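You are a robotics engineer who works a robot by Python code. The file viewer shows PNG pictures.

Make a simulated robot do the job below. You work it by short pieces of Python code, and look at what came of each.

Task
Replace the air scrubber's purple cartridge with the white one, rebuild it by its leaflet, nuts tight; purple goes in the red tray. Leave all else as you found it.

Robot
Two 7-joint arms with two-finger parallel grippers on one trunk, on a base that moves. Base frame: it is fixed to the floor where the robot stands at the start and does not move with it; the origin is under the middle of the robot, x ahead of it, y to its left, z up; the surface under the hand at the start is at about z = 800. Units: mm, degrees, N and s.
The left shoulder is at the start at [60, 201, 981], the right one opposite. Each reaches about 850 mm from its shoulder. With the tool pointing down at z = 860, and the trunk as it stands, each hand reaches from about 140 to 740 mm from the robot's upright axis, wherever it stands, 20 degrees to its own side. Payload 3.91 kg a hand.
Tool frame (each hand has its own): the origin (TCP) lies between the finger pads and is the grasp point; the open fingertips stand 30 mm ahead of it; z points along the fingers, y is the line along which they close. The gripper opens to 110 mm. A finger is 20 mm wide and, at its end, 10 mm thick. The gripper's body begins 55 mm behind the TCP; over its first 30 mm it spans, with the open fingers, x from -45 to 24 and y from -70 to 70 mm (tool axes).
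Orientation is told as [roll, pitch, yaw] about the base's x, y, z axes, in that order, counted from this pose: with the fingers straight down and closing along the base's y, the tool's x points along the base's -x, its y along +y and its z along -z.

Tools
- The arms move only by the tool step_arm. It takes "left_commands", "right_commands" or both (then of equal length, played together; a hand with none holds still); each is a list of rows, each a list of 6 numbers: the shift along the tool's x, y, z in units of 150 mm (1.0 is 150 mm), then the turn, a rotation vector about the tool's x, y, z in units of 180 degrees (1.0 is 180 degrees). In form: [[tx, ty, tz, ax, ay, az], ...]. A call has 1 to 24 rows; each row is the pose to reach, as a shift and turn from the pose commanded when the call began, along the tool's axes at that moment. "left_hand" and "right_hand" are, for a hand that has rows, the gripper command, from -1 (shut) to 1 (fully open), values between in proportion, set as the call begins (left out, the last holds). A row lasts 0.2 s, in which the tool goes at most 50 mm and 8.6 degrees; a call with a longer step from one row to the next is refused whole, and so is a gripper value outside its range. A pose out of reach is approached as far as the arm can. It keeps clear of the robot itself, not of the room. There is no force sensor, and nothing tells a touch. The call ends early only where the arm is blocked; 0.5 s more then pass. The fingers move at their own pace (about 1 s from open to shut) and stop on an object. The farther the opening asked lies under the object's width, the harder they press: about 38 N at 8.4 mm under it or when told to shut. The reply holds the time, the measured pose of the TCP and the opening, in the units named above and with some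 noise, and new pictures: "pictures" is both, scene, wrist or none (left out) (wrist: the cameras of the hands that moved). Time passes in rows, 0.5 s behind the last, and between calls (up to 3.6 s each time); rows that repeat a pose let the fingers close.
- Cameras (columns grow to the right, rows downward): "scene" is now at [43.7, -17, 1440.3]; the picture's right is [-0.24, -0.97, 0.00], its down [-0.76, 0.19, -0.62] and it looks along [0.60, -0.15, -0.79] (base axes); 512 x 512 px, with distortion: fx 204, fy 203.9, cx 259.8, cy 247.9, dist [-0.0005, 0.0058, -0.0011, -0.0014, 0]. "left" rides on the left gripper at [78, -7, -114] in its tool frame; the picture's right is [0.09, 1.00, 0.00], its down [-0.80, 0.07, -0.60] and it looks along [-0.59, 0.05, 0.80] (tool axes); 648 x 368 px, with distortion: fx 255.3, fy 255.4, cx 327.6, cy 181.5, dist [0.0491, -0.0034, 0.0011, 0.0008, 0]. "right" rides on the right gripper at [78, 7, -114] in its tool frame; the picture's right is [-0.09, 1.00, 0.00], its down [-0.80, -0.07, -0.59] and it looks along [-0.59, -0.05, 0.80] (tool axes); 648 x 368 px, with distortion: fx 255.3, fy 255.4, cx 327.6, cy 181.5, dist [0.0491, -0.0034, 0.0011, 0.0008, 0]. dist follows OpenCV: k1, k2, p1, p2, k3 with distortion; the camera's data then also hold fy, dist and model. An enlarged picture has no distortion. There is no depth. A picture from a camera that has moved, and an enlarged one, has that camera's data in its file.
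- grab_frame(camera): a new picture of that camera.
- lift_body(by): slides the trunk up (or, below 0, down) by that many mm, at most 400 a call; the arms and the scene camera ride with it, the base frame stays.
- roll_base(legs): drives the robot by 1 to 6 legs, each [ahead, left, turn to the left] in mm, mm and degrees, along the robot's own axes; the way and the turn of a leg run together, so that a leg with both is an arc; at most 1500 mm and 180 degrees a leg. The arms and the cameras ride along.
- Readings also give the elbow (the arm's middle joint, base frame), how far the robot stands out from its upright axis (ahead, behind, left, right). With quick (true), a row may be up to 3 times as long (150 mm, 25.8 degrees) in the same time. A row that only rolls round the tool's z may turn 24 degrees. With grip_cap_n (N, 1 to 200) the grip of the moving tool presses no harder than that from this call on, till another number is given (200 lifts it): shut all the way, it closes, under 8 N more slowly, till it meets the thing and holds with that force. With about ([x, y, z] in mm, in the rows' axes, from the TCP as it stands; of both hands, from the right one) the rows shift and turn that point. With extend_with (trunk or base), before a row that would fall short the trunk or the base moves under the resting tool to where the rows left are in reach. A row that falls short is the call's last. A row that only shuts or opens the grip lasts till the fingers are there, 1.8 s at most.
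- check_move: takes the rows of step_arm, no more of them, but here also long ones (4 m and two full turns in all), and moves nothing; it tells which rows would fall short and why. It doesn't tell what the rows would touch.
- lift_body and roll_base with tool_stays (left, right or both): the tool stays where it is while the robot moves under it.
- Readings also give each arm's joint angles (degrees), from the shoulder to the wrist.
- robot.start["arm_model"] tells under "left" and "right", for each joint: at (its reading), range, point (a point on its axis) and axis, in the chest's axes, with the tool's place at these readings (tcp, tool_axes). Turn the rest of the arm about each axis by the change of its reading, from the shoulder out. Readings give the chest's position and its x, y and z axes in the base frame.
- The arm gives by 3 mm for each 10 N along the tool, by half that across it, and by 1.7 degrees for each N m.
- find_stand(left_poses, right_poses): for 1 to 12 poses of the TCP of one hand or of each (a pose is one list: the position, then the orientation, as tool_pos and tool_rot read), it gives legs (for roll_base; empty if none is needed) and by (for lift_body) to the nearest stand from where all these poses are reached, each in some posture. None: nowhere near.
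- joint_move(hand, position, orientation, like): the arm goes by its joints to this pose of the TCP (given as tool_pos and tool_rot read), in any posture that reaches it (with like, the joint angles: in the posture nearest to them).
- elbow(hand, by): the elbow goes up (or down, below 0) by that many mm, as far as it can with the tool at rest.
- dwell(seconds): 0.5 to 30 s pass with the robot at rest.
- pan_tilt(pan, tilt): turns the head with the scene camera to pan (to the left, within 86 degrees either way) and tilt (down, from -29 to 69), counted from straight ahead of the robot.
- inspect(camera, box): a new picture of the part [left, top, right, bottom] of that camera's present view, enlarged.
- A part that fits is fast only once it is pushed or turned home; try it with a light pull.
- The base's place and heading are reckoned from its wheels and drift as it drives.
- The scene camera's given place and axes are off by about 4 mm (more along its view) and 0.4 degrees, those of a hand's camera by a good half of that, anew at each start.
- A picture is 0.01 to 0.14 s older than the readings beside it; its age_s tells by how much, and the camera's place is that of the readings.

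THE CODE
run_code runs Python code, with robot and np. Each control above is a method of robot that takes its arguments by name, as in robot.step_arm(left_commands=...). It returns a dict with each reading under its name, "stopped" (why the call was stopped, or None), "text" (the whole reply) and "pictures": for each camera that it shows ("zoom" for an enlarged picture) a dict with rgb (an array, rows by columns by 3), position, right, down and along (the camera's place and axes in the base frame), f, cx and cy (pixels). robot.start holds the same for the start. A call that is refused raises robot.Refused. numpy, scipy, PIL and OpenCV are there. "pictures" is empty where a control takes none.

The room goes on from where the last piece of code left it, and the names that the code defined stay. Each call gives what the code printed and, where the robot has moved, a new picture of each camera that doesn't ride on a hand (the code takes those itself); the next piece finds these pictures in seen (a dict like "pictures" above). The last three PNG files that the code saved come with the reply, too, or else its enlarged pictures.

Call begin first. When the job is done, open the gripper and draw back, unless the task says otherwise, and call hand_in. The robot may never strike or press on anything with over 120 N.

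Request:
begin()

```text
The code runs in /workdir/runs/start0.
clock: 0.0
left_tool_pos: [425.6, 127.4, 1084.8]
left_tool_rot: [0.0, 0.0, 0.0]
left_width: 110.0
left_joint angles: [-27.6, 17.2, -2.8, 84.5, -17.3, 87.1, 27.0]
left_elbow: [149.4, 268.4, 1300.2]
right_tool_pos: [368.1, -248.1, 1065.7]
right_tool_rot: [0.1, -0.1, 0.0]
right_width: 110.3
right_joint angles: [-11.2, 0.9, -1.4, 98.9, -19.8, 84.1, 12.5]
right_elbow: [66.8, -315.2, 1298.8]
trunk travel left (down, up): [-425.0, 165.0]
robot x, y, heading: [1.1, 3.0, -0.2]
stands out: [476.0, 287.0, 342.0, 382.0]
chest position: [-0.4, 1.2, 985.2]
chest axes: [[1.0, -0.0001, 0.0001], [0.0001, 1.0, -0.001], [-0.0001, 0.001, 1.0]]
head pan, tilt: [-14.0, 51.8]
at 0 s; pictures: scene
```

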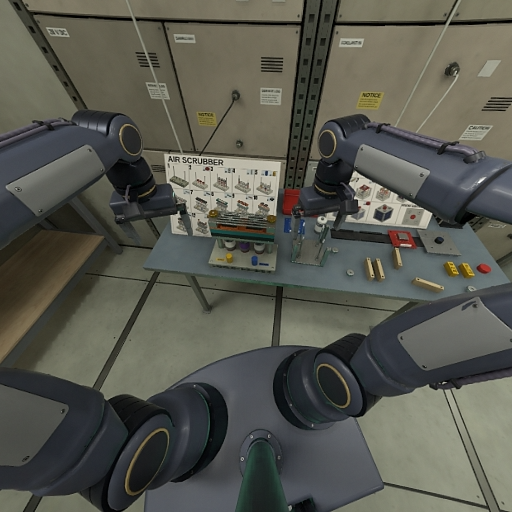

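```python
import json, numpy as np
from PIL import Image
print(robot.start.keys())
print(json.dumps(robot.start["arm_model"], default=str)[:4000])
def save(p, name, s=1):
    im = Image.fromarray(p['rgb'])
    if s!=1: im = im.resize((int(im.width*s), int(im.height*s)), Image.LANCZOS)
    im.save(name)
r = robot.inspect(camera="scene", box=[155,145,295,285]); save(r['pictures']['zoom'],'a.png'); print(r['text'])
r = robot.inspect(camera="scene", box=[270,160,400,290]); save(r['pictures']['zoom'],'b.png')
r = robot.inspect(camera="scene", box=[360,160,512,312]); save(r['pictures']['zoom'],'c.png')
print({k:(v if k!='rgb' else v.shape) for k,v in r['pictures']['zoom'].items()})
```

```text
dict_keys(['stopped', 'text', 'clock', 'left_tool_pos', 'left_tool_rot', 'left_width', 'left_joint angles', 'left_elbow', 'right_tool_pos', 'right_tool_rot', 'right_width', 'right_joint angles', 'right_elbow', 'trunk travel left (down, up)', 'robot x, y, heading', 'stands out', 'chest position', 'chest axes', 'head pan, tilt', 'pictures', 'arm_model'])
{"left": {"at": [-27.57, 17.22, -2.78, 84.5, -17.3, 87.08, 27.03], "range": [[-129.0, 129.0], [-84.0, 118.0], [-147.0, 147.0], [2.0, 152.0], [-164.0, 164.0], [-115.0, 115.0], [-172.0, 172.0]], "point": [[60.1, 145.4, -155.0], [60.1, 200.5, -3.8], [86.7, 220.5, 92.0], [148.8, 267.4, 315.4], [237.6, 222.0, 310.4], [426.2, 125.5, 299.7], [426.3, 125.6, 229.7]], "axis": [[0.0001, 0.342, 0.9397], [0.4629, 0.833, -0.3032], [-0.2625, -0.1979, -0.9444], [0.4212, 0.8571, -0.2967], [-0.8893, 0.4545, 0.0504], [0.4551, 0.8904, 0.0004], [-0.0007, -0.0001, 1.0]], "slides": [false, false, false, false, false, false, false], "tcp": [426.4, 125.6, 94.7], "tool_axes": [[-1.0, 0.0008, -0.0007], [0.0008, 1.0, 0.0001], [0.0007, 0.0001, -1.0]]}, "right": {"at":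 [-11.19, 0.9, -1.4, 98.87, -19.82, 84.15, 12.52], "range": [[-129.0, 129.0], [-84.0, 118.0], [-147.0, 147.0], [2.0, 152.0], [-164.0, 164.0], [-115.0, 115.0], [-172.0, 172.0]], "point": [[60.1, -147.0, -155.3], [60.1, -202.4, -4.2], [61.6, -236.9, 91.1], [65.3, -317.6, 313.5], [162.2, -296.0, 303.4], [368.3, -250.3, 281.8], [368.3, -250.2, 211.8]], "axis": [[-0.0001, 0.3438, -0.9391], [-0.1941, 0.9212, 0.3373], [0.0155, -0.3409, 0.94], [-0.1701, 0.9255, 0.3384], [0.9712, 0.2157, -0.1017], [-0.2167, 0.9762, 0.0012], [-0.0001, 0.0012, -1.0]], "slides": [false, false, false, false, false, false, false], "tcp": [368.3, -250.0, 76.8], "tool_axes": [[-1.0, 0.0, 0.0001], [0.0, 1.0, 0.0012], [-0.0001, 0.0012, -1.0]]}}
3.66 times; it has an f, cx and cy of its own
{'position': array([  43.7,  -17. , 1440.3]), 'right': array([-2.416e-01, -9.704e-01,  9.000e-04]), 'down': array([-0.7627,  0.1893, -0.6184]), 'along': array([ 0.5999, -0.1501, -0.7859]), 'f': 686.5, 'cx': -334.0, 'cy': 295.5, 'age_s': 0.023, 'rgb': (512, 512, 3)}
at 0 s; pictures: a.png, b.png, c.png
```

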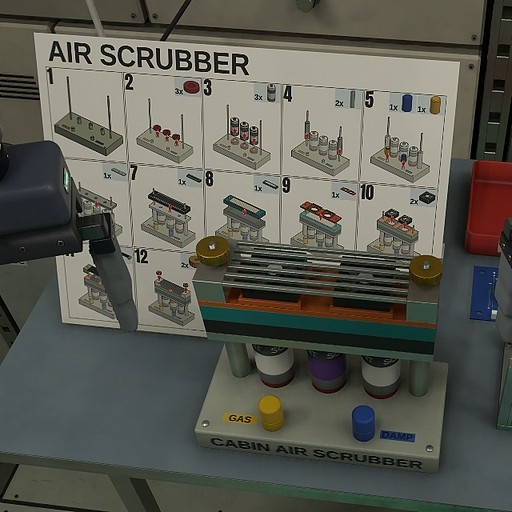

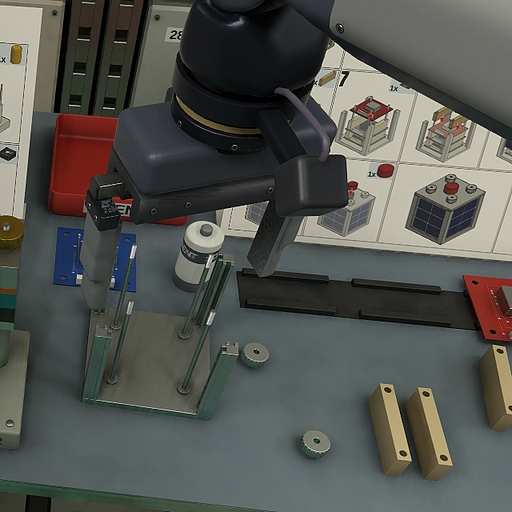

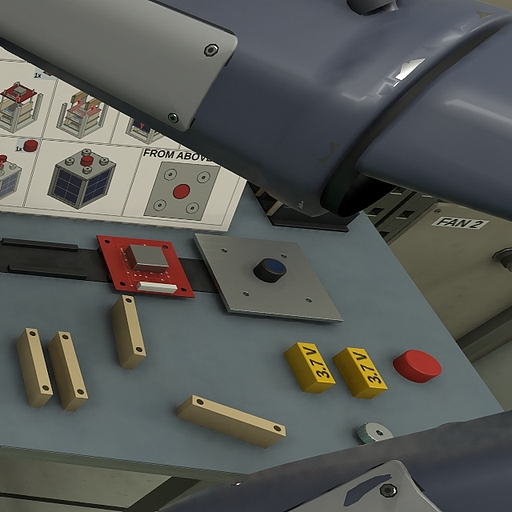

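```python
r = robot.grab_frame(camera="left"); save(r['pictures']['left'],'a.png',1.5)
r = robot.grab_frame(camera="right"); save(r['pictures']['right'],'b.png',1.5)
r = robot.inspect(camera="scene", box=[200,195,290,285]); save(r['pictures']['zoom'],'c.png',1.5)
```

```text
at 0 s; pictures: a.png, b.png, c.png
```

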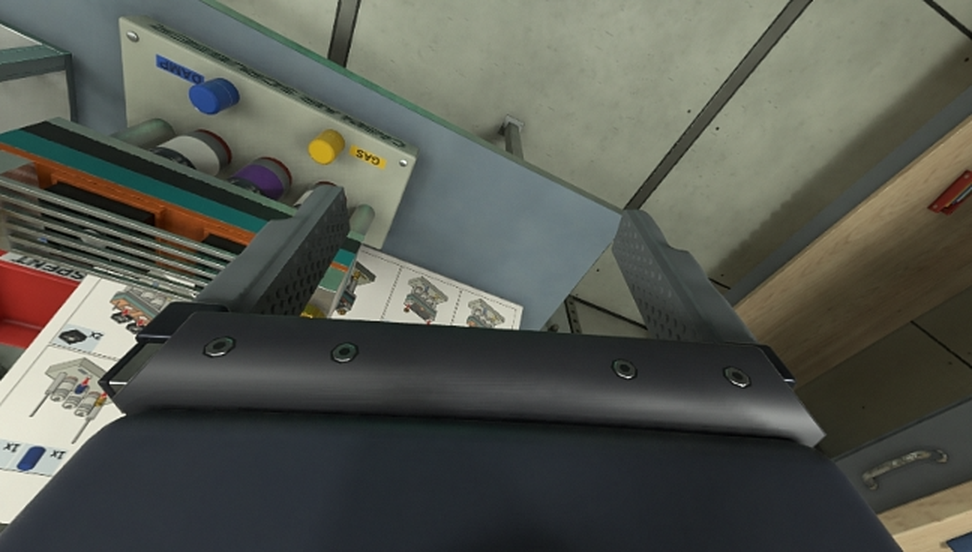

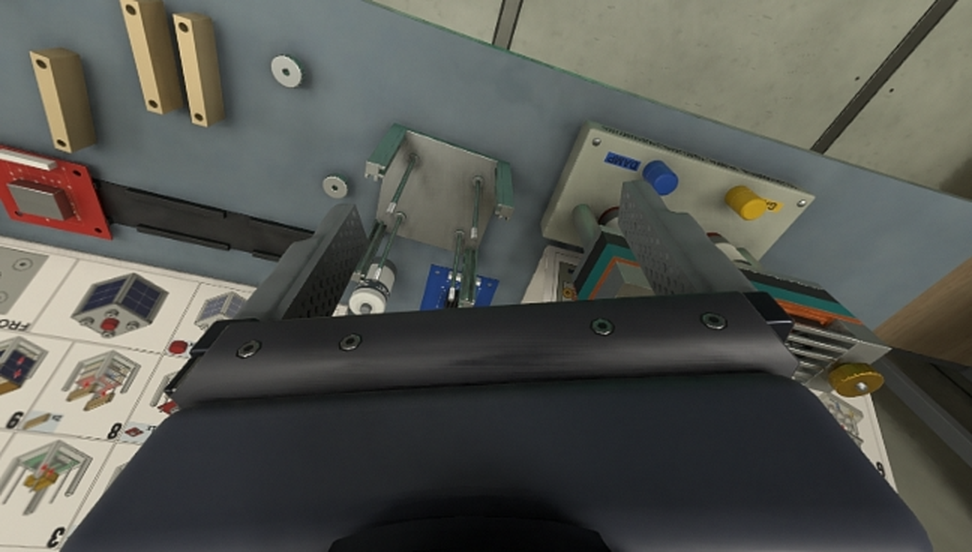

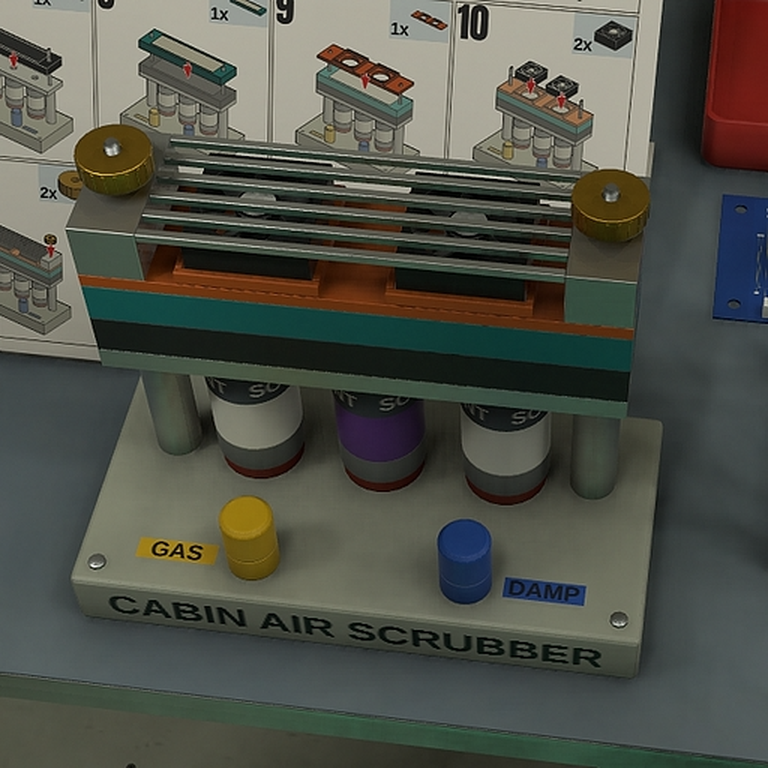

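```python
from scipy.spatial.transform import Rotation as Rot, Slerp
import cv2, time
R0 = np.diag([-1.,1,-1])
def rpy2R(rpy): return Rot.from_euler('xyz', rpy, degrees=True).as_matrix() @ R0
def R2rpy(R): return Rot.from_matrix(R @ R0.T).as_euler('xyz', degrees=True)
last = dict(robot.start)
def upd(r):
    global last
    for k,v in r.items():
        if k not in ('pictures',): last[k]=v
    return r
def meas(h):
    return np.array(last[h+'_tool_pos'],float), rpy2R(last[h+'_tool_rot'])
cmd = {h: meas(h) for h in ('left','right')}
def resync(h):
    cmd[h] = meas(h)
def rows_for(h, poses):
    p0,Rc = cmd[h]
    out=[]
    for p,R in poses:
        t = Rc.T@(np.array(p)-p0)/150
        a = Rot.from_matrix(Rc.T@R).as_rotvec()/np.pi
        out.append([float(x) for x in list(t)+list(a)])
    return out
def interp(p0,Ra,p1,Rb,step=40,astep=8,nmin=1):
    d=np.linalg.norm(np.array(p1)-p0); rv=Rot.from_matrix(Ra.T@Rb).as_rotvec(); ang=np.degrees(np.linalg.norm(rv))
    n=int(max(nmin,np.ceil(d/step),np.ceil(ang/astep)))
    return [(p0+(np.array(p1)-p0)*i/n, Ra@Rot.from_rotvec(rv*i/n).as_matrix()) for i in range(1,n+1)]
def play(h, poses, grip=None, cap=None, verbose=True, **kw):
    r=None
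    for i in range(0,len(poses),20):
        ch=poses[i:i+20]
        a={h+'_commands':rows_for(h,ch)}
        if grip is not None and i==0: a[h+'_hand']=grip
        if cap is not None and i==0: a['grip_cap_n']=cap
        a.update(kw)
        r=upd(robot.step_arm(**a))
        cmd[h]=(np.array(ch[-1][0],float),ch[-1][1])
        if r['stopped']:
            print('STOPPED',r['stopped']); print(r['text']); resync(h); break
    if verbose: st(h)
    return r
def st(h):
    p,R=meas(h); e=p-cmd[h][0]; ea=np.degrees(Rot.from_matrix(R@cmd[h][1].T).as_rotvec())
    print(h,'t',last['clock'],'pos',np.round(p,1),'rot',last[h+'_tool_rot'],'w',last[h+'_width'],'err',np.round(e,1),np.round(ea,1))
def move(h,p=None,rpy=None,R=None,step=40,astep=8,grip=None,cap=None,hold=0,**kw):
    p0,Ra=cmd[h]
    if p is None: p=p0
    if R is None: R = Ra if rpy is None else rpy2R(rpy)
    ps=interp(p0,Ra,np.array(p,float),R,step,astep)
    ps+= [ps[-1]]*hold
    return play(h,ps,grip,cap,**kw)
def rel(h,d,**kw): return move(h,cmd[h][0]+np.array(d,float),**kw)
def zoom(cam,box,name=None,s=1):
    r=robot.inspect(camera=cam,box=[int(b) for b in box]); p=r['pictures']['zoom']
    if name: save(p,name,s)
    return p
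def grab(cam,name=None,s=1):
    r=robot.grab_frame(camera=cam); p=r['pictures'][cam]
    if name: save(p,name,s)
    return p
r=move('left',[380,330,1120]); print(r['text'])
zoom('scene',[160,150,245,235],'a.png',2)
zoom('scene',[205,150,290,235],'b.png',2)
zoom('scene',[160,180,245,265],'c.png',2)
```

```text
left t 2.5 pos [ 383.5  327.5 1115.5] rot [-0.1, 0.0, -0.1] w 110.0 err [ 3.5 -2.5 -4.5] [-0.1  0.  -0.1]
clock: 2.5
left_tool_pos: [383.5, 327.5, 1115.5]
left_tool_rot: [-0.1, 0.0, -0.1]
left_width: 110.0
left_joint angles: [-11.6, 2.2, -12.6, 84.0, -19.5, 93.3, -2.2]
left_elbow: [70.4, 314.8, 1299.6]
right_tool_pos: [367.7, -248.0, 1066.1]
right_tool_rot: [0.0, -0.1, 0.0]
right_width: 110.3
right_joint angles: [-11.2, 0.8, -1.4, 98.9, -19.9, 84.2, 12.5]
right_elbow: [66.8, -315.2, 1298.8]
left joints allow a turn about the tool's z of: [170.0, -170.0]
trunk travel left (down, up): [-425.0, 165.0]
robot x, y, heading: [1.1, 2.9, -0.2]
stands out: [429.0, 287.0, 398.0, 382.0]
chest position: [-0.5, 1.5, 985.2]
chest axes: [[1.0, -0.0001, 0.0002], [0.0001, 1.0, -0.0013], [-0.0002, 0.0013, 1.0]]
head pan, tilt: [-14.0, 51.8]
at 2 s; pictures: scene, a.png, b.png, c.png
```

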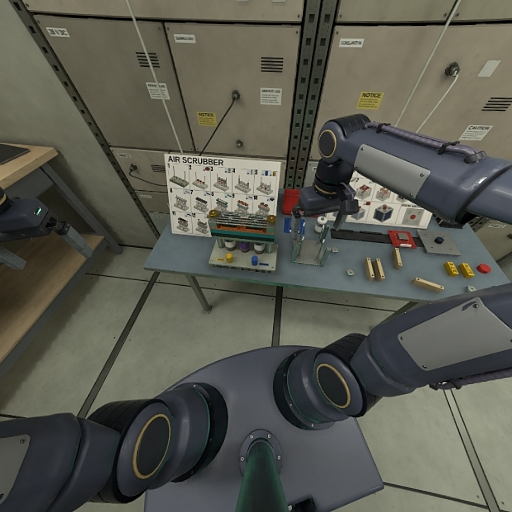

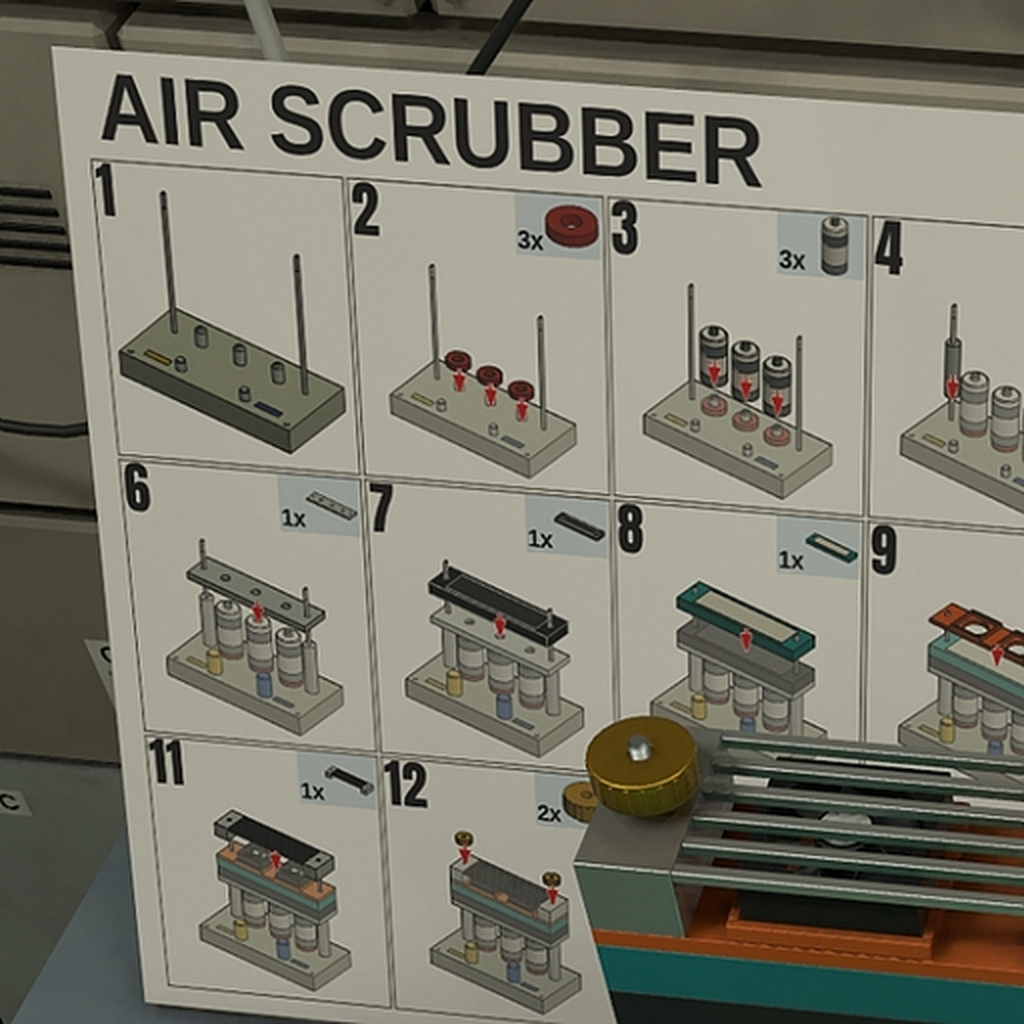

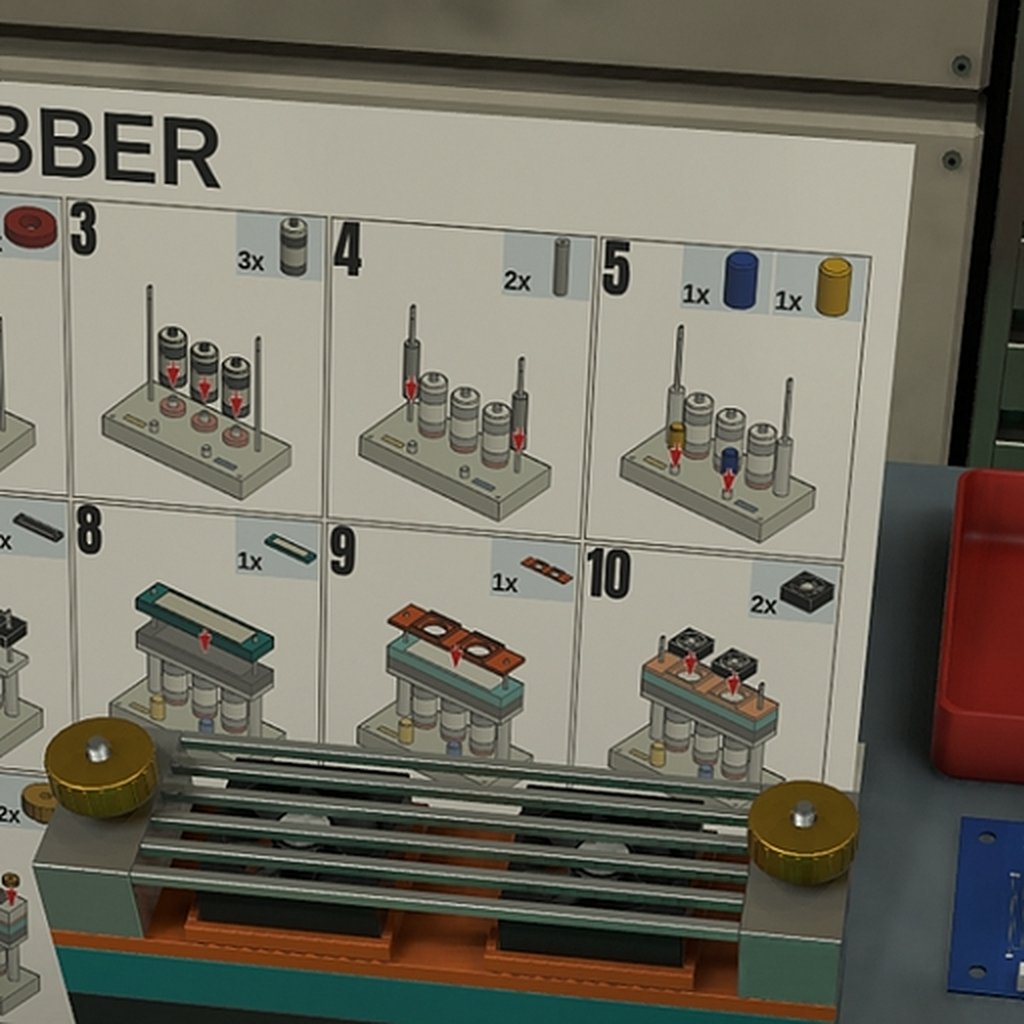

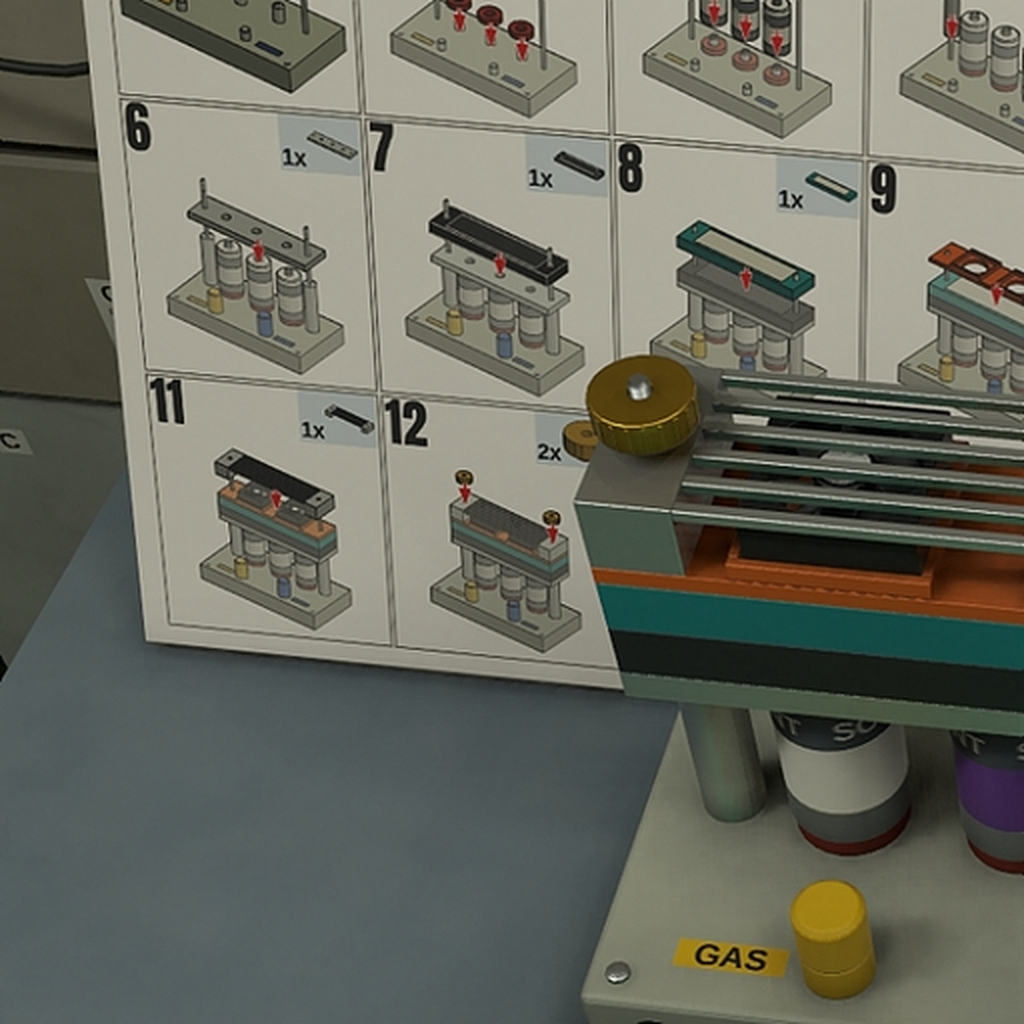

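```python
r=upd(robot.dwell(seconds=1)); st('left')
r=move('right',[300,-380,1150]); print(r['text'])
p=grab('scene'); print({k:(v if k!='rgb' else v.shape) for k,v in p.items()})
Z1=zoom('scene',[135,140,345,300],'a.png',2)
Z2=zoom('scene',[270,180,355,265],'b.png',2)
print({k:(v if k!='rgb' else v.shape) for k,v in Z1.items()})
```

```text
left t 3.5 pos [ 383.6  327.4 1115.7] rot [-0.1, -0.1, -0.1] w 110.0 err [ 3.6 -2.6 -4.3] [-0.1 -0.1 -0.1]
right t 5.5 pos [ 300.9 -378.4 1149.2] rot [0.0, -0.1, 0.0] w 110.3 err [ 0.9  1.6 -0.8] [-0.1  0.  -0. ]
clock: 5.5
left_tool_pos: [383.4, 327.4, 1115.7]
left_tool_rot: [-0.1, -0.1, -0.1]
left_width: 110.0
left_joint angles: [-11.6, 2.2, -12.6, 84.0, -19.5, 93.3, -2.3]
left_elbow: [70.4, 314.8, 1299.6]
right_tool_pos: [300.9, -378.4, 1149.2]
right_tool_rot: [0.0, -0.1, 0.0]
right_width: 110.3
right_joint angles: [-4.0, -10.2, -10.6, 86.0, -22.2, 100.7, -11.3]
right_elbow: [1.2, -319.6, 1291.6]
right joints allow a turn about the tool's z of: [190.0, -170.0]
trunk travel left (down, up): [-425.0, 165.0]
robot x, y, heading: [1.1, 2.9, -0.2]
stands out: [429.0, 287.0, 398.0, 449.0]
chest position: [-0.7, 1.2, 985.2]
chest axes: [[1.0, -0.0002, 0.0004], [0.0002, 1.0, -0.001], [-0.0004, 0.001, 1.0]]
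head pan, tilt: [-14.0, 51.8]
{'position': array([  43.2,  -16.9, 1440.3]), 'right': array([-2.416e-01, -9.704e-01,  9.000e-04]), 'down': array([-0.7625,  0.1893, -0.6187]), 'along': array([ 0.6002, -0.1502, -0.7857]), 'f': 204.0, 'cx': 259.8, 'cy': 247.9, 'fy': 203.9, 'dist': array([-0.0005,  0.0058, -0.0011, -0.0014,  0.    ]), 'model': 'radial', 'age_s': 0.035, 'rgb': (512, 512, 3)}
{'position': array([  43.2,  -16.9, 1440.3]), 'right': array([-2.416e-01, -9.704e-01,  9.000e-04]), 'down': array([-0.7625,  0.1893, -0.6187]), 'along': array([ 0.6002, -0.1502, -0.7857]), 'f': 497.9, 'cx': 303.6, 'cy': 323.6, 'age_s': 0.035, 'rgb': (512, 512, 3)}
at 6 s; pictures: scene, a.png, b.png
```

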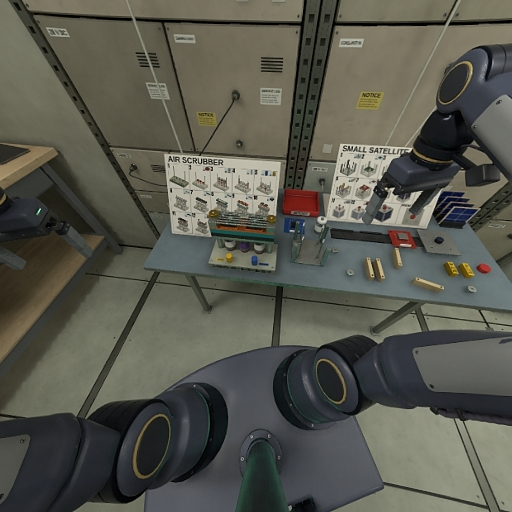

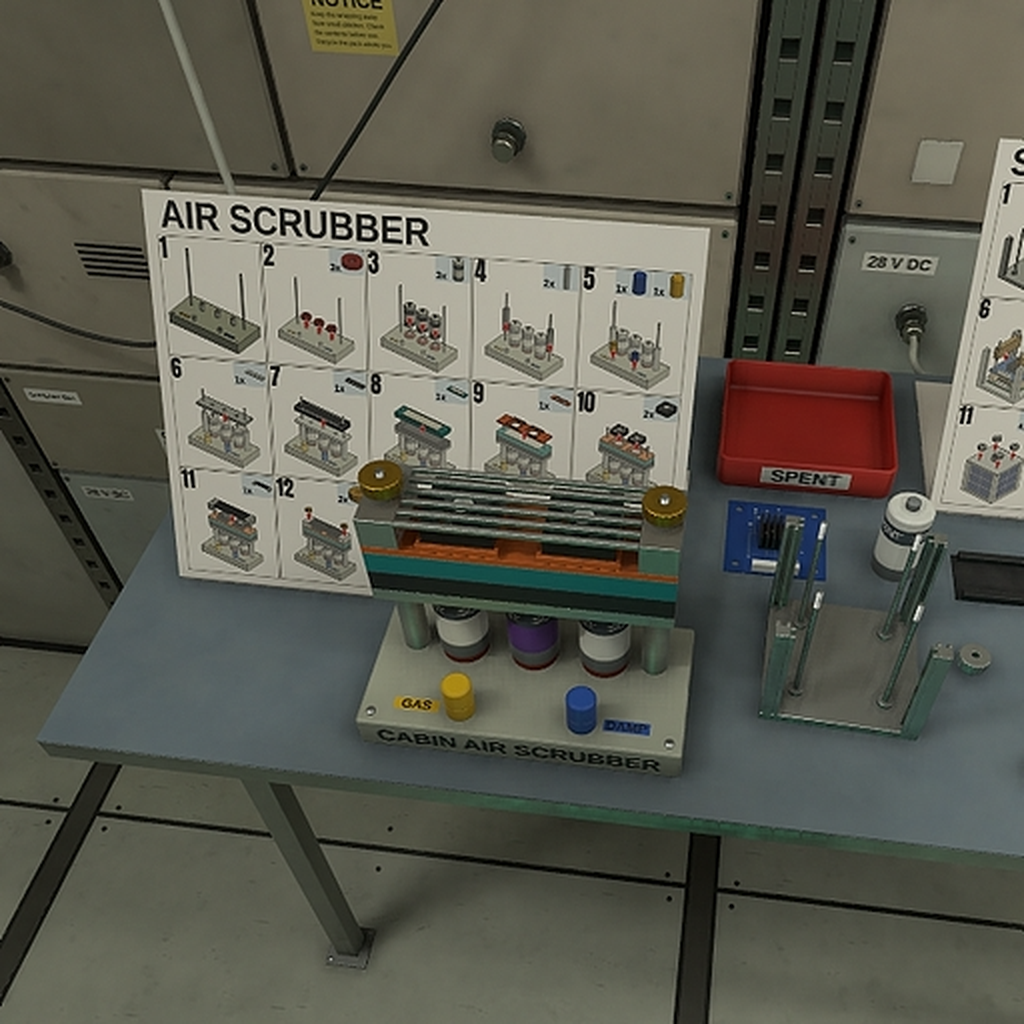

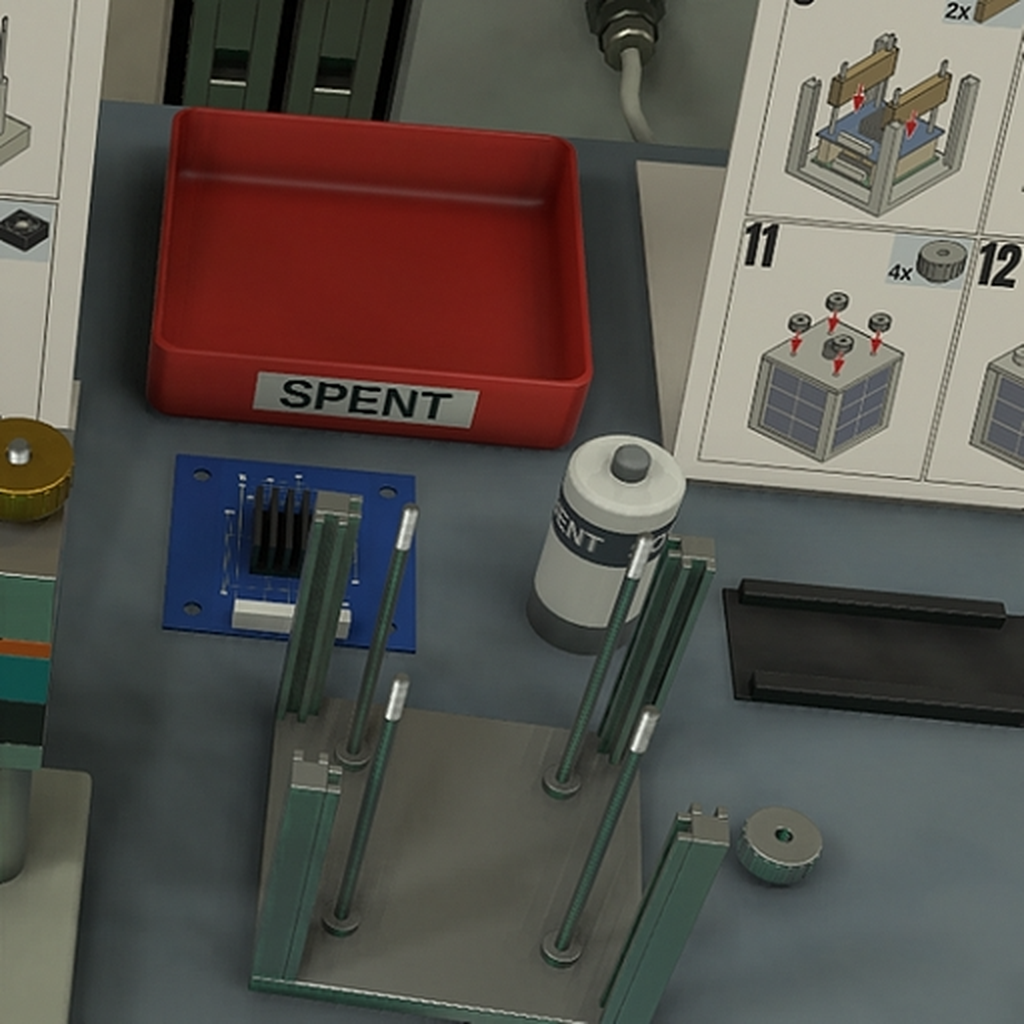

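```python
def camR(p): 
    M=np.array([p['right'],p['down'],p['along']],float).T
    U,S,Vt=np.linalg.svd(M); return U@Vt
def Kof(p): return np.array([[p['f'],0,p['cx']],[0,p.get('fy',p['f']),p['cy']],[0,0,1.]])
def ray(p,uv,s=1):
    u=(np.array(uv,float)+0.5)/s-0.5
    if 'dist' in p:
        n=cv2.undistortPoints(u.reshape(1,1,2),Kof(p),np.array(p['dist'],float)).ravel()
    else: n=np.array([(u[0]-p['cx'])/p['f'],(u[1]-p['cy'])/p['f']])
    d=camR(p)@np.array([n[0],n[1],1]); return np.array(p['position'],float), d/np.linalg.norm(d)
def onz(p,uv,z,s=1):
    o,d=ray(p,uv,s); return o+d*(z-o[2])/d[2]
def proj(p,X,s=1):
    X=np.atleast_2d(np.array(X,float)); Xc=(X-p['position'])@camR(p)
    uv,_=cv2.projectPoints(Xc,np.zeros(3),np.zeros(3),Kof(p),np.array(p.get('dist',np.zeros(5)),float))
    return (uv.reshape(-1,2)+0.5)*s-0.5
def tri(rays):
    A=np.zeros((3,3)); b=np.zeros(3)
    for o,d in rays:
        P=np.eye(3)-np.outer(d,d); A+=P; b+=P@o
    X=np.linalg.solve(A,b)
    return X,[round(float(np.linalg.norm(np.cross(X-o,d))),2) for o,d in rays]
np.set_printoptions(precision=2,suppress=True,linewidth=160)
for n,uv in dict(tableFL=(38,742),tableF2=(1020,853),tableL2=(172,512),tableB=(710,357),baseFL=(362,742),baseFR=(682,777),leafBL=(180,577),leafB2=(368,595),trayFL=(720,485),trayFR=(890,498),white=(893,565),satFL=(760,716),satFR=(915,738),blueFL=(723,572),blueBR=(826,508)).items():
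    print(n,onz(Z1,uv,800,2))
for z in (960,980,1000):
    print(z,onz(Z1,(379,474),z,2),onz(Z1,(665,500),z,2))
```

```text
tableFL [548.17 303.65 800.  ]
tableF2 [ 283.75 -376.69  800.  ]
tableL2 [782.11 209.94 800.  ]
tableB [ 887.79 -339.85  800.  ]
baseFL [488.73  64.37 800.  ]
baseFR [ 400.46 -163.31  800.  ]
leafBL [697.29 201.53 800.  ]
leafB2 [637.23  45.49 800.  ]
trayFL [ 695.71 -288.69  800.  ]
trayFR [ 640.89 -436.49  800.  ]
white [ 561.61 -404.14  800.  ]
satFL [ 438.33 -237.78  800.  ]
satFR [ 390.54 -345.98  800.  ]
blueFL [ 589.57 -256.99  800.  ]
blueBR [ 642.74 -373.83  800.  ]
960 [601.96  11.2  960.  ] [ 527.34 -178.95  960.  ]
980 [578.69  10.03 980.  ] [ 507.18 -172.2   980.  ]
1000 [ 555.42    8.86 1000.  ] [ 487.02 -165.45 1000.  ]
at 6 s; pictures: none, as the robot has not moved
```

```python
r=upd(robot.roll_base(legs=[[0,0,-21.0],[88,55,0]])); print(r['text'])
resync('left'); resync('right')
r=upd(robot.pan_tilt(pan=0,tilt=50)); 
Z1=zoom('scene',[130,150,380,340],'a.png',2)
```

```text
clock: 8.5
left_tool_pos: [579.7, 182.4, 1119.0]
left_tool_rot: [0.0, -0.1, -21.2]
left_width: 110.0
left_joint angles: [-11.7, 2.2, -12.5, 83.4, -19.5, 93.8, -2.3]
left_elbow: [284.2, 283.9, 1297.2]
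right_tool_pos: [245.3, -445.8, 1150.5]
right_tool_rot: [0.0, 0.0, -21.2]
right_width: 110.3
right_joint angles: [-4.0, -10.2, -10.5, 85.5, -22.3, 101.3, -11.3]
right_elbow: [-13.7, -277.2, 1292.4]
trunk travel left (down, up): [-425.0, 165.0]
robot x, y, heading: [102.2, 17.8, -21.0]
stands out: [430.0, 287.0, 397.0, 450.0]
chest position: [102.3, 17.7, 984.9]
chest axes: [[0.9324, -0.3614, -0.0008], [0.3614, 0.9324, 0.0001], [0.0007, -0.0004, 1.0]]
head pan, tilt: [-14.0, 51.8]
at 10 s; pictures: scene, a.png
```

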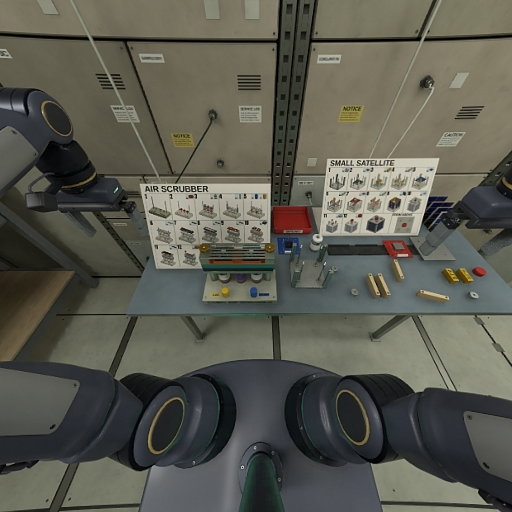

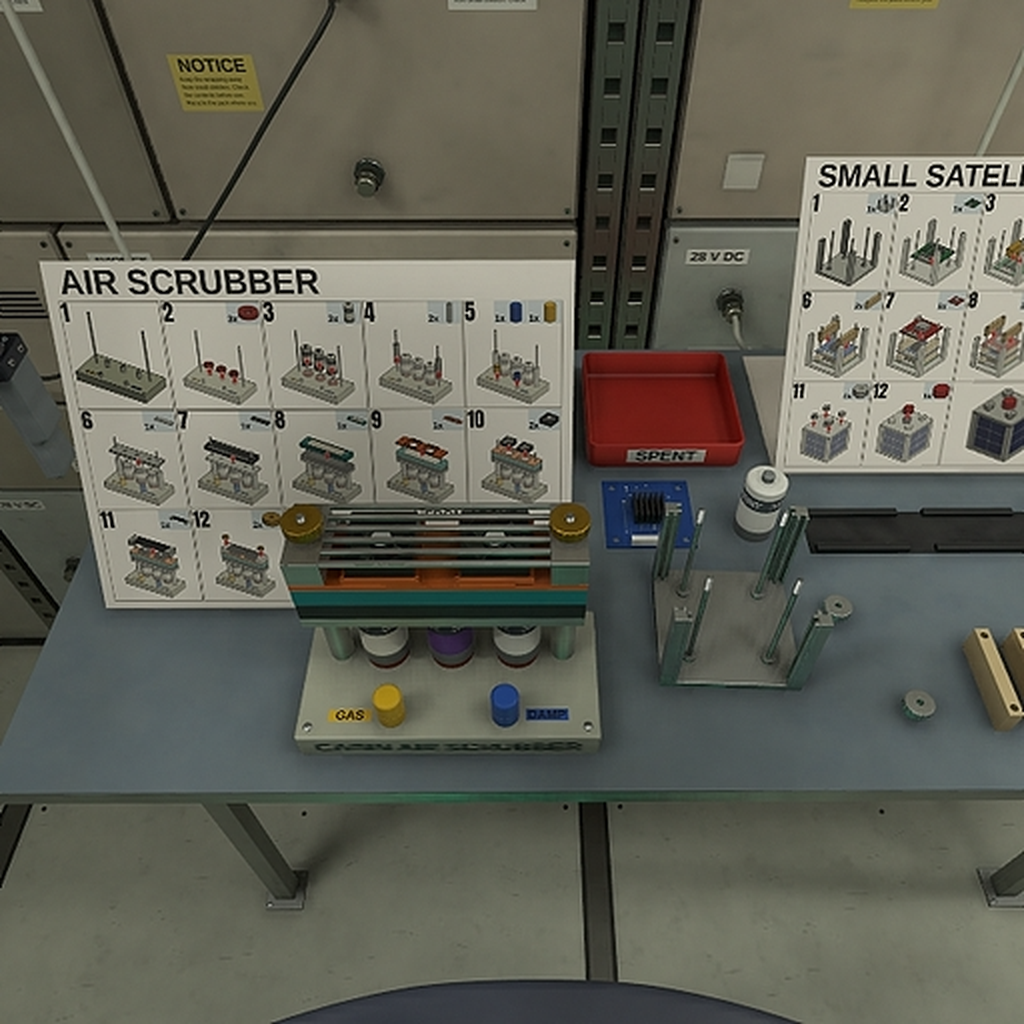

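```python
WY=-21.2; WR=Rot.from_euler('z',WY,degrees=True).as_matrix(); WO=np.array([102.3,17.7,0])
def b2w(p): return WR.T@(np.array(p,float)-WO)
def w2b(p): return WR@np.array(p,float)+WO
def meas(h): return b2w(last[h+'_tool_pos']), WR.T@rpy2R(last[h+'_tool_rot'])
def pw(p):
    q=dict(p); q['position']=b2w(p['position'])
    for k in ('right','down','along'): q[k]=WR.T@np.array(p[k])
    return q
def zoom(cam,box,name=None,s=1):
    r=robot.inspect(camera=cam,box=[int(b) for b in box]); p=pw(r['pictures']['zoom']); p['cam']=cam
    if cam!='scene': p['tool']=meas(cam)
    if name: save(p,name,s)
    return p
def grab(cam,name=None,s=1):
    r=robot.grab_frame(camera=cam); p=pw(r['pictures'][cam]); p['cam']=cam
    if cam!='scene': p['tool']=meas(cam)
    if name: save(p,name,s)
    return p
def st(h):
    p,R=meas(h); e=p-cmd[h][0]; ea=np.degrees(Rot.from_matrix(R@cmd[h][1].T).as_rotvec())
    print(h,'t',last['clock'],'pos',np.round(p,1),'rpy',np.round(R2rpy(R),1),'w',last[h+'_width'],'err',np.round(e,1),np.round(ea,1),'q',last[h+'_joint angles'])
resync('left'); resync('right'); st('left'); st('right')
S1=zoom('scene',[130,150,380,340])
for n,uv in dict(tableFL=(0,793),tableF2=(1020,788),tableL2=(85,555),baseFL=(300,752),baseFR=(598,752),leafBL=(107,607),leafB2=(290,607),trayFL=(590,465),trayFR=(735,465),white=(755,522),satFL=(662,686),satFR=(800,688)).items():
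    print(n,onz(S1,uv,800,2))
for z in (960,980,1000):
    print(z,onz(S1,(300,519),z,2),onz(S1,(570,519),z,2))
Z0=pw({**Z2})
for z in (1040,1060,1080,1100):
    print(z,onz(S1,(41,262),z,2),onz(S1,(575,261),z,2))
```

```text
left t 9.6 pos [ 383.6  327.  1121.4] rpy [-0.  -0.1  0. ] w 110.0 err [0. 0. 0.] [0. 0. 0.] q [-11.7, 2.2, -12.4, 83.0, -19.5, 94.3, -2.3]
right t 9.6 pos [ 301.  -380.2 1154. ] rpy [0.  0.1 0. ] w 110.3 err [0. 0. 0.] [0. 0. 0.] q [-4.1, -10.1, -10.3, 85.0, -22.3, 101.7, -11.3]
tableFL [308.88 417.74 800.  ]
tableF2 [ 311.8  -388.55  800.  ]
tableL2 [546.23 431.47 800.  ]
baseFL [342.87 187.04 800.  ]
baseFR [342.53 -55.93 800.  ]
leafBL [485.41 390.44 800.  ]
leafB2 [485.16 221.24 800.  ]
trayFL [666.52 -64.7  800.  ]
trayFR [ 666.29 -218.98  800.  ]
white [ 587.1  -226.49  800.  ]
satFL [ 402.78 -114.29  800.  ]
satFR [ 400.68 -232.78  800.  ]
960 [456.35 173.13 960.  ] [456.04 -30.9  960.  ]
980 [439.42 165.93 980.  ] [439.14 -29.64 980.  ]
1000 [ 422.5   158.74 1000.  ] [ 422.23  -28.37 1000.  ]
1040 [ 675.12  414.69 1040.  ] [ 675.92  -39.26 1040.  ]
1060 [ 643.97  394.06 1060.  ] [ 644.72  -37.33 1060.  ]
1080 [ 612.81  373.42 1080.  ] [ 613.52  -35.4  1080.  ]
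1100 [ 581.65  352.79 1100.  ] [ 582.32  -33.46 1100.  ]
at 10 s; pictures: 023_zoom.png
```

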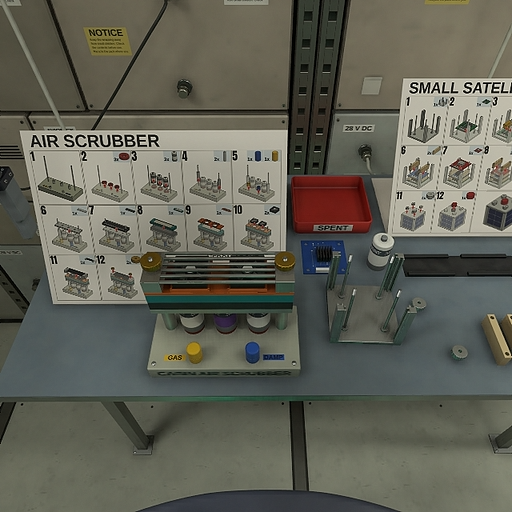

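```python
move('left',[470,65,1110],[0,0,0],hold=2)
V=[]
p=grab('left','a.png',1.6); V.append(p)
p=zoom('left',[180,0,480,200],'b.png',2); print(p['rgb'].shape)
```

```text
left t 12.4 pos [ 466.9   66.4 1108.6] rpy [-0.  -0.1  0. ] w 110.0 err [-3.1  1.4 -1.4] [-0.  -0.1  0. ] q [-30.7, 28.5, -0.4, 67.8, -17.0, 93.9, 30.6]
(372, 648, 3)
at 12 s; pictures: scene, a.png, b.png
```

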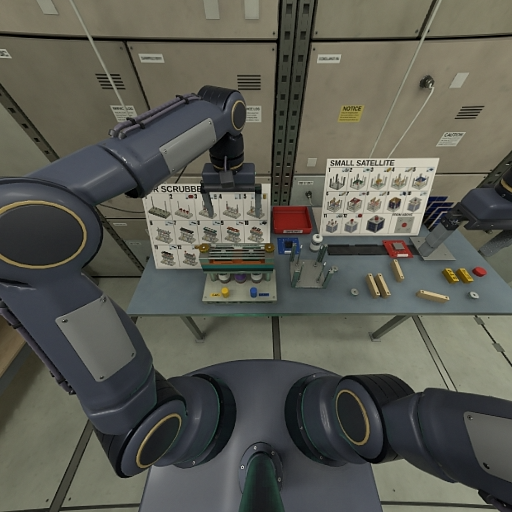

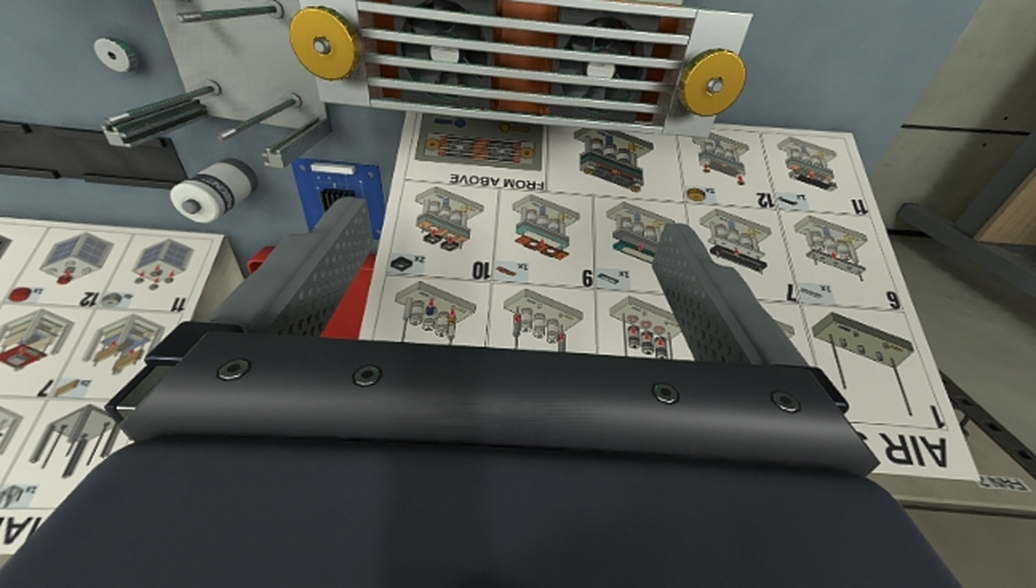

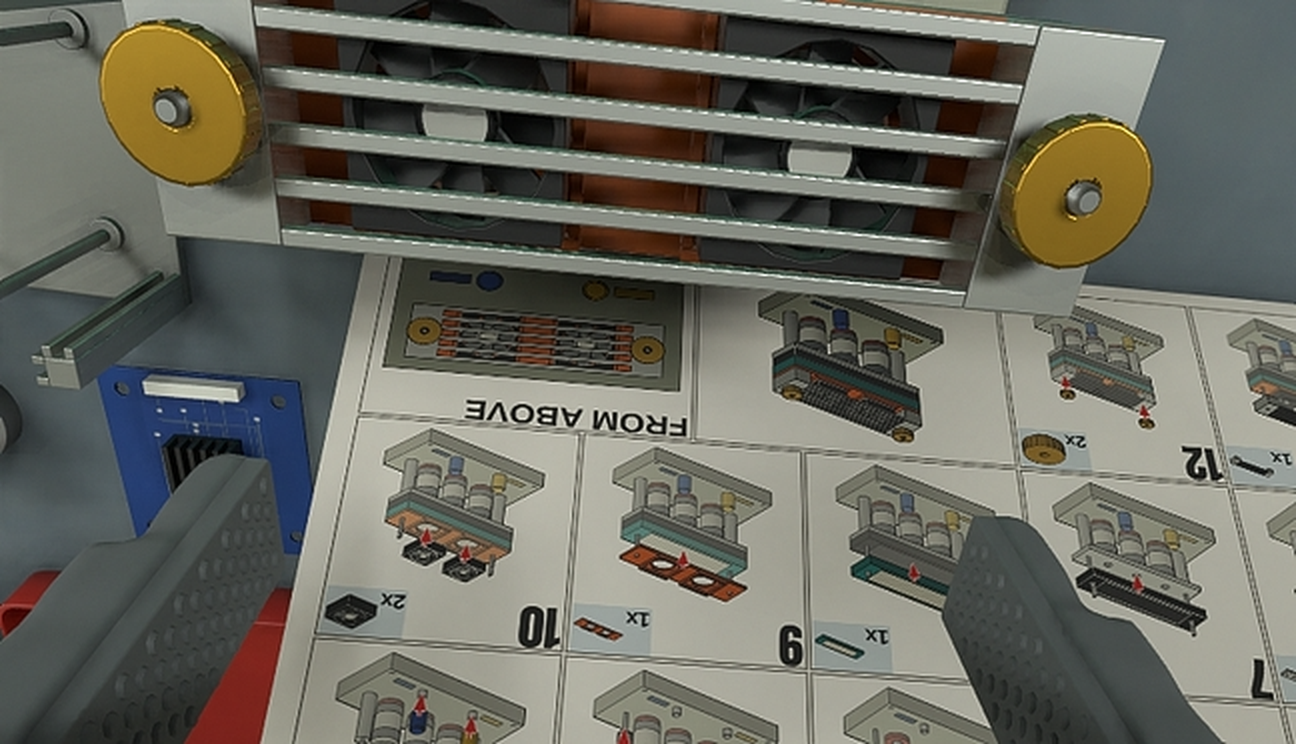

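```python
import pickle
def zat(cam,X,half=54,name=None,s=1,p=None):
    # zoom around world point X
    if p is None: p=grab(cam)
    u,v=proj(p,X)[0]
    H,W=p['rgb'].shape[:2]
    hw=half; hh=half*H/W
    l=int(np.clip(u-hw,0,W-2*hw)); t=int(np.clip(v-hh,0,H-2*hh))
    return zoom(cam,[l,t,int(l+2*hw),int(t+2*hh)],name,s)
def mosaic(ims,cols,name):
    h=max(i.shape[0] for i in ims); w=max(i.shape[1] for i in ims)
    rows=(len(ims)+cols-1)//cols
    M=np.zeros((rows*h,cols*w,3),np.uint8)
    for k,i in enumerate(ims): M[(k//cols)*h:(k//cols)*h+i.shape[0],(k%cols)*w:(k%cols)*w+i.shape[1]]=i
    Image.fromarray(M).save(name)
NL=np.array([424,159,998.]); NR=np.array([424,-28,998.])
VL=[]
def view(h,pos,rpy,targets,store):
    move(h,pos,rpy,hold=3)
    upd(robot.dwell(seconds=0.5))
    f=grab(h); e={'full':f,'z':{}, 'cmd':cmd[h], 'q':last[h+'_joint angles']}
    for k,X in targets.items():
        u,v=proj(f,X)[0]
        if 10<u<638 and 10<v<215: e['z'][k]=zat(h,X,p=f)
    store.append(e); return e
T={'L':NL,'R':NR}
for pos,rpy in [([425,65,1100],[0,0,0]),([425,159,1080],[0,0,0]),([425,159,1080],[0,0,-50]),([425,159,1080],[0,0,-100]),([425,159,1080],[0,0,50]),([425,159,1080],[0,0,100])]:
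    view('left',pos,rpy,T,VL)
mosaic([e['full']['rgb'] for e in VL],2,'a.png')
mosaic([e['z']['L']['rgb'] for e in VL],2,'b.png')
```

```text
left t 13.4 pos [ 423.1   67.3 1099.3] rpy [-0.  -0.1  0. ] w 110.0 err [-1.9  2.3 -0.7] [-0.  -0.1  0. ] q [-32.9, 21.8, 0.2, 79.2, -16.7, 90.1, 34.7]
left t 16.0 pos [ 423.9  159.3 1074.2] rpy [-0.  -0.1  0. ] w 110.0 err [-1.1  0.3 -5.8] [-0.  -0.1  0. ] q [-24.0, 14.3, -3.5, 87.4, -17.8, 85.8, 23.0]
left t 18.6 pos [ 424.2  161.1 1077.4] rpy [ -0.1   0.1 -50.1] w 110.0 err [-0.8  2.1 -2.6] [ 0.   0.1 -0.1] q [-19.0, 14.4, 2.6, 86.9, -19.3, 86.6, -25.9]
left t 21.2 pos [ 424.2  161.3 1077.6] rpy [  -0.2   -0.2 -100.2] w 110.0 err [-0.8  2.3 -2.4] [-0.2  0.2 -0.2] q [-14.0, 14.5, 8.8, 86.8, -20.4, 87.1, -75.0]
left t 26.6 pos [ 425.3  159.  1077.1] rpy [-0.   0.1 50.1] w 110.0 err [ 0.3  0.  -2.9] [-0.1  0.1  0.1] q [-27.9, 14.7, -8.5, 86.8, -16.7, 85.8, 72.0]
left t 29.3 pos [ 424.   158.5 1077.8] rpy [  0.2   0.  100.2] w 110.0 err [-1.  -0.5 -2.2] [-0.   0.2  0.2] q [-32.8, 14.9, -14.6, 86.7, -15.4, 85.7, 120.7]
at 30 s; pictures: scene, a.png, b.png
```

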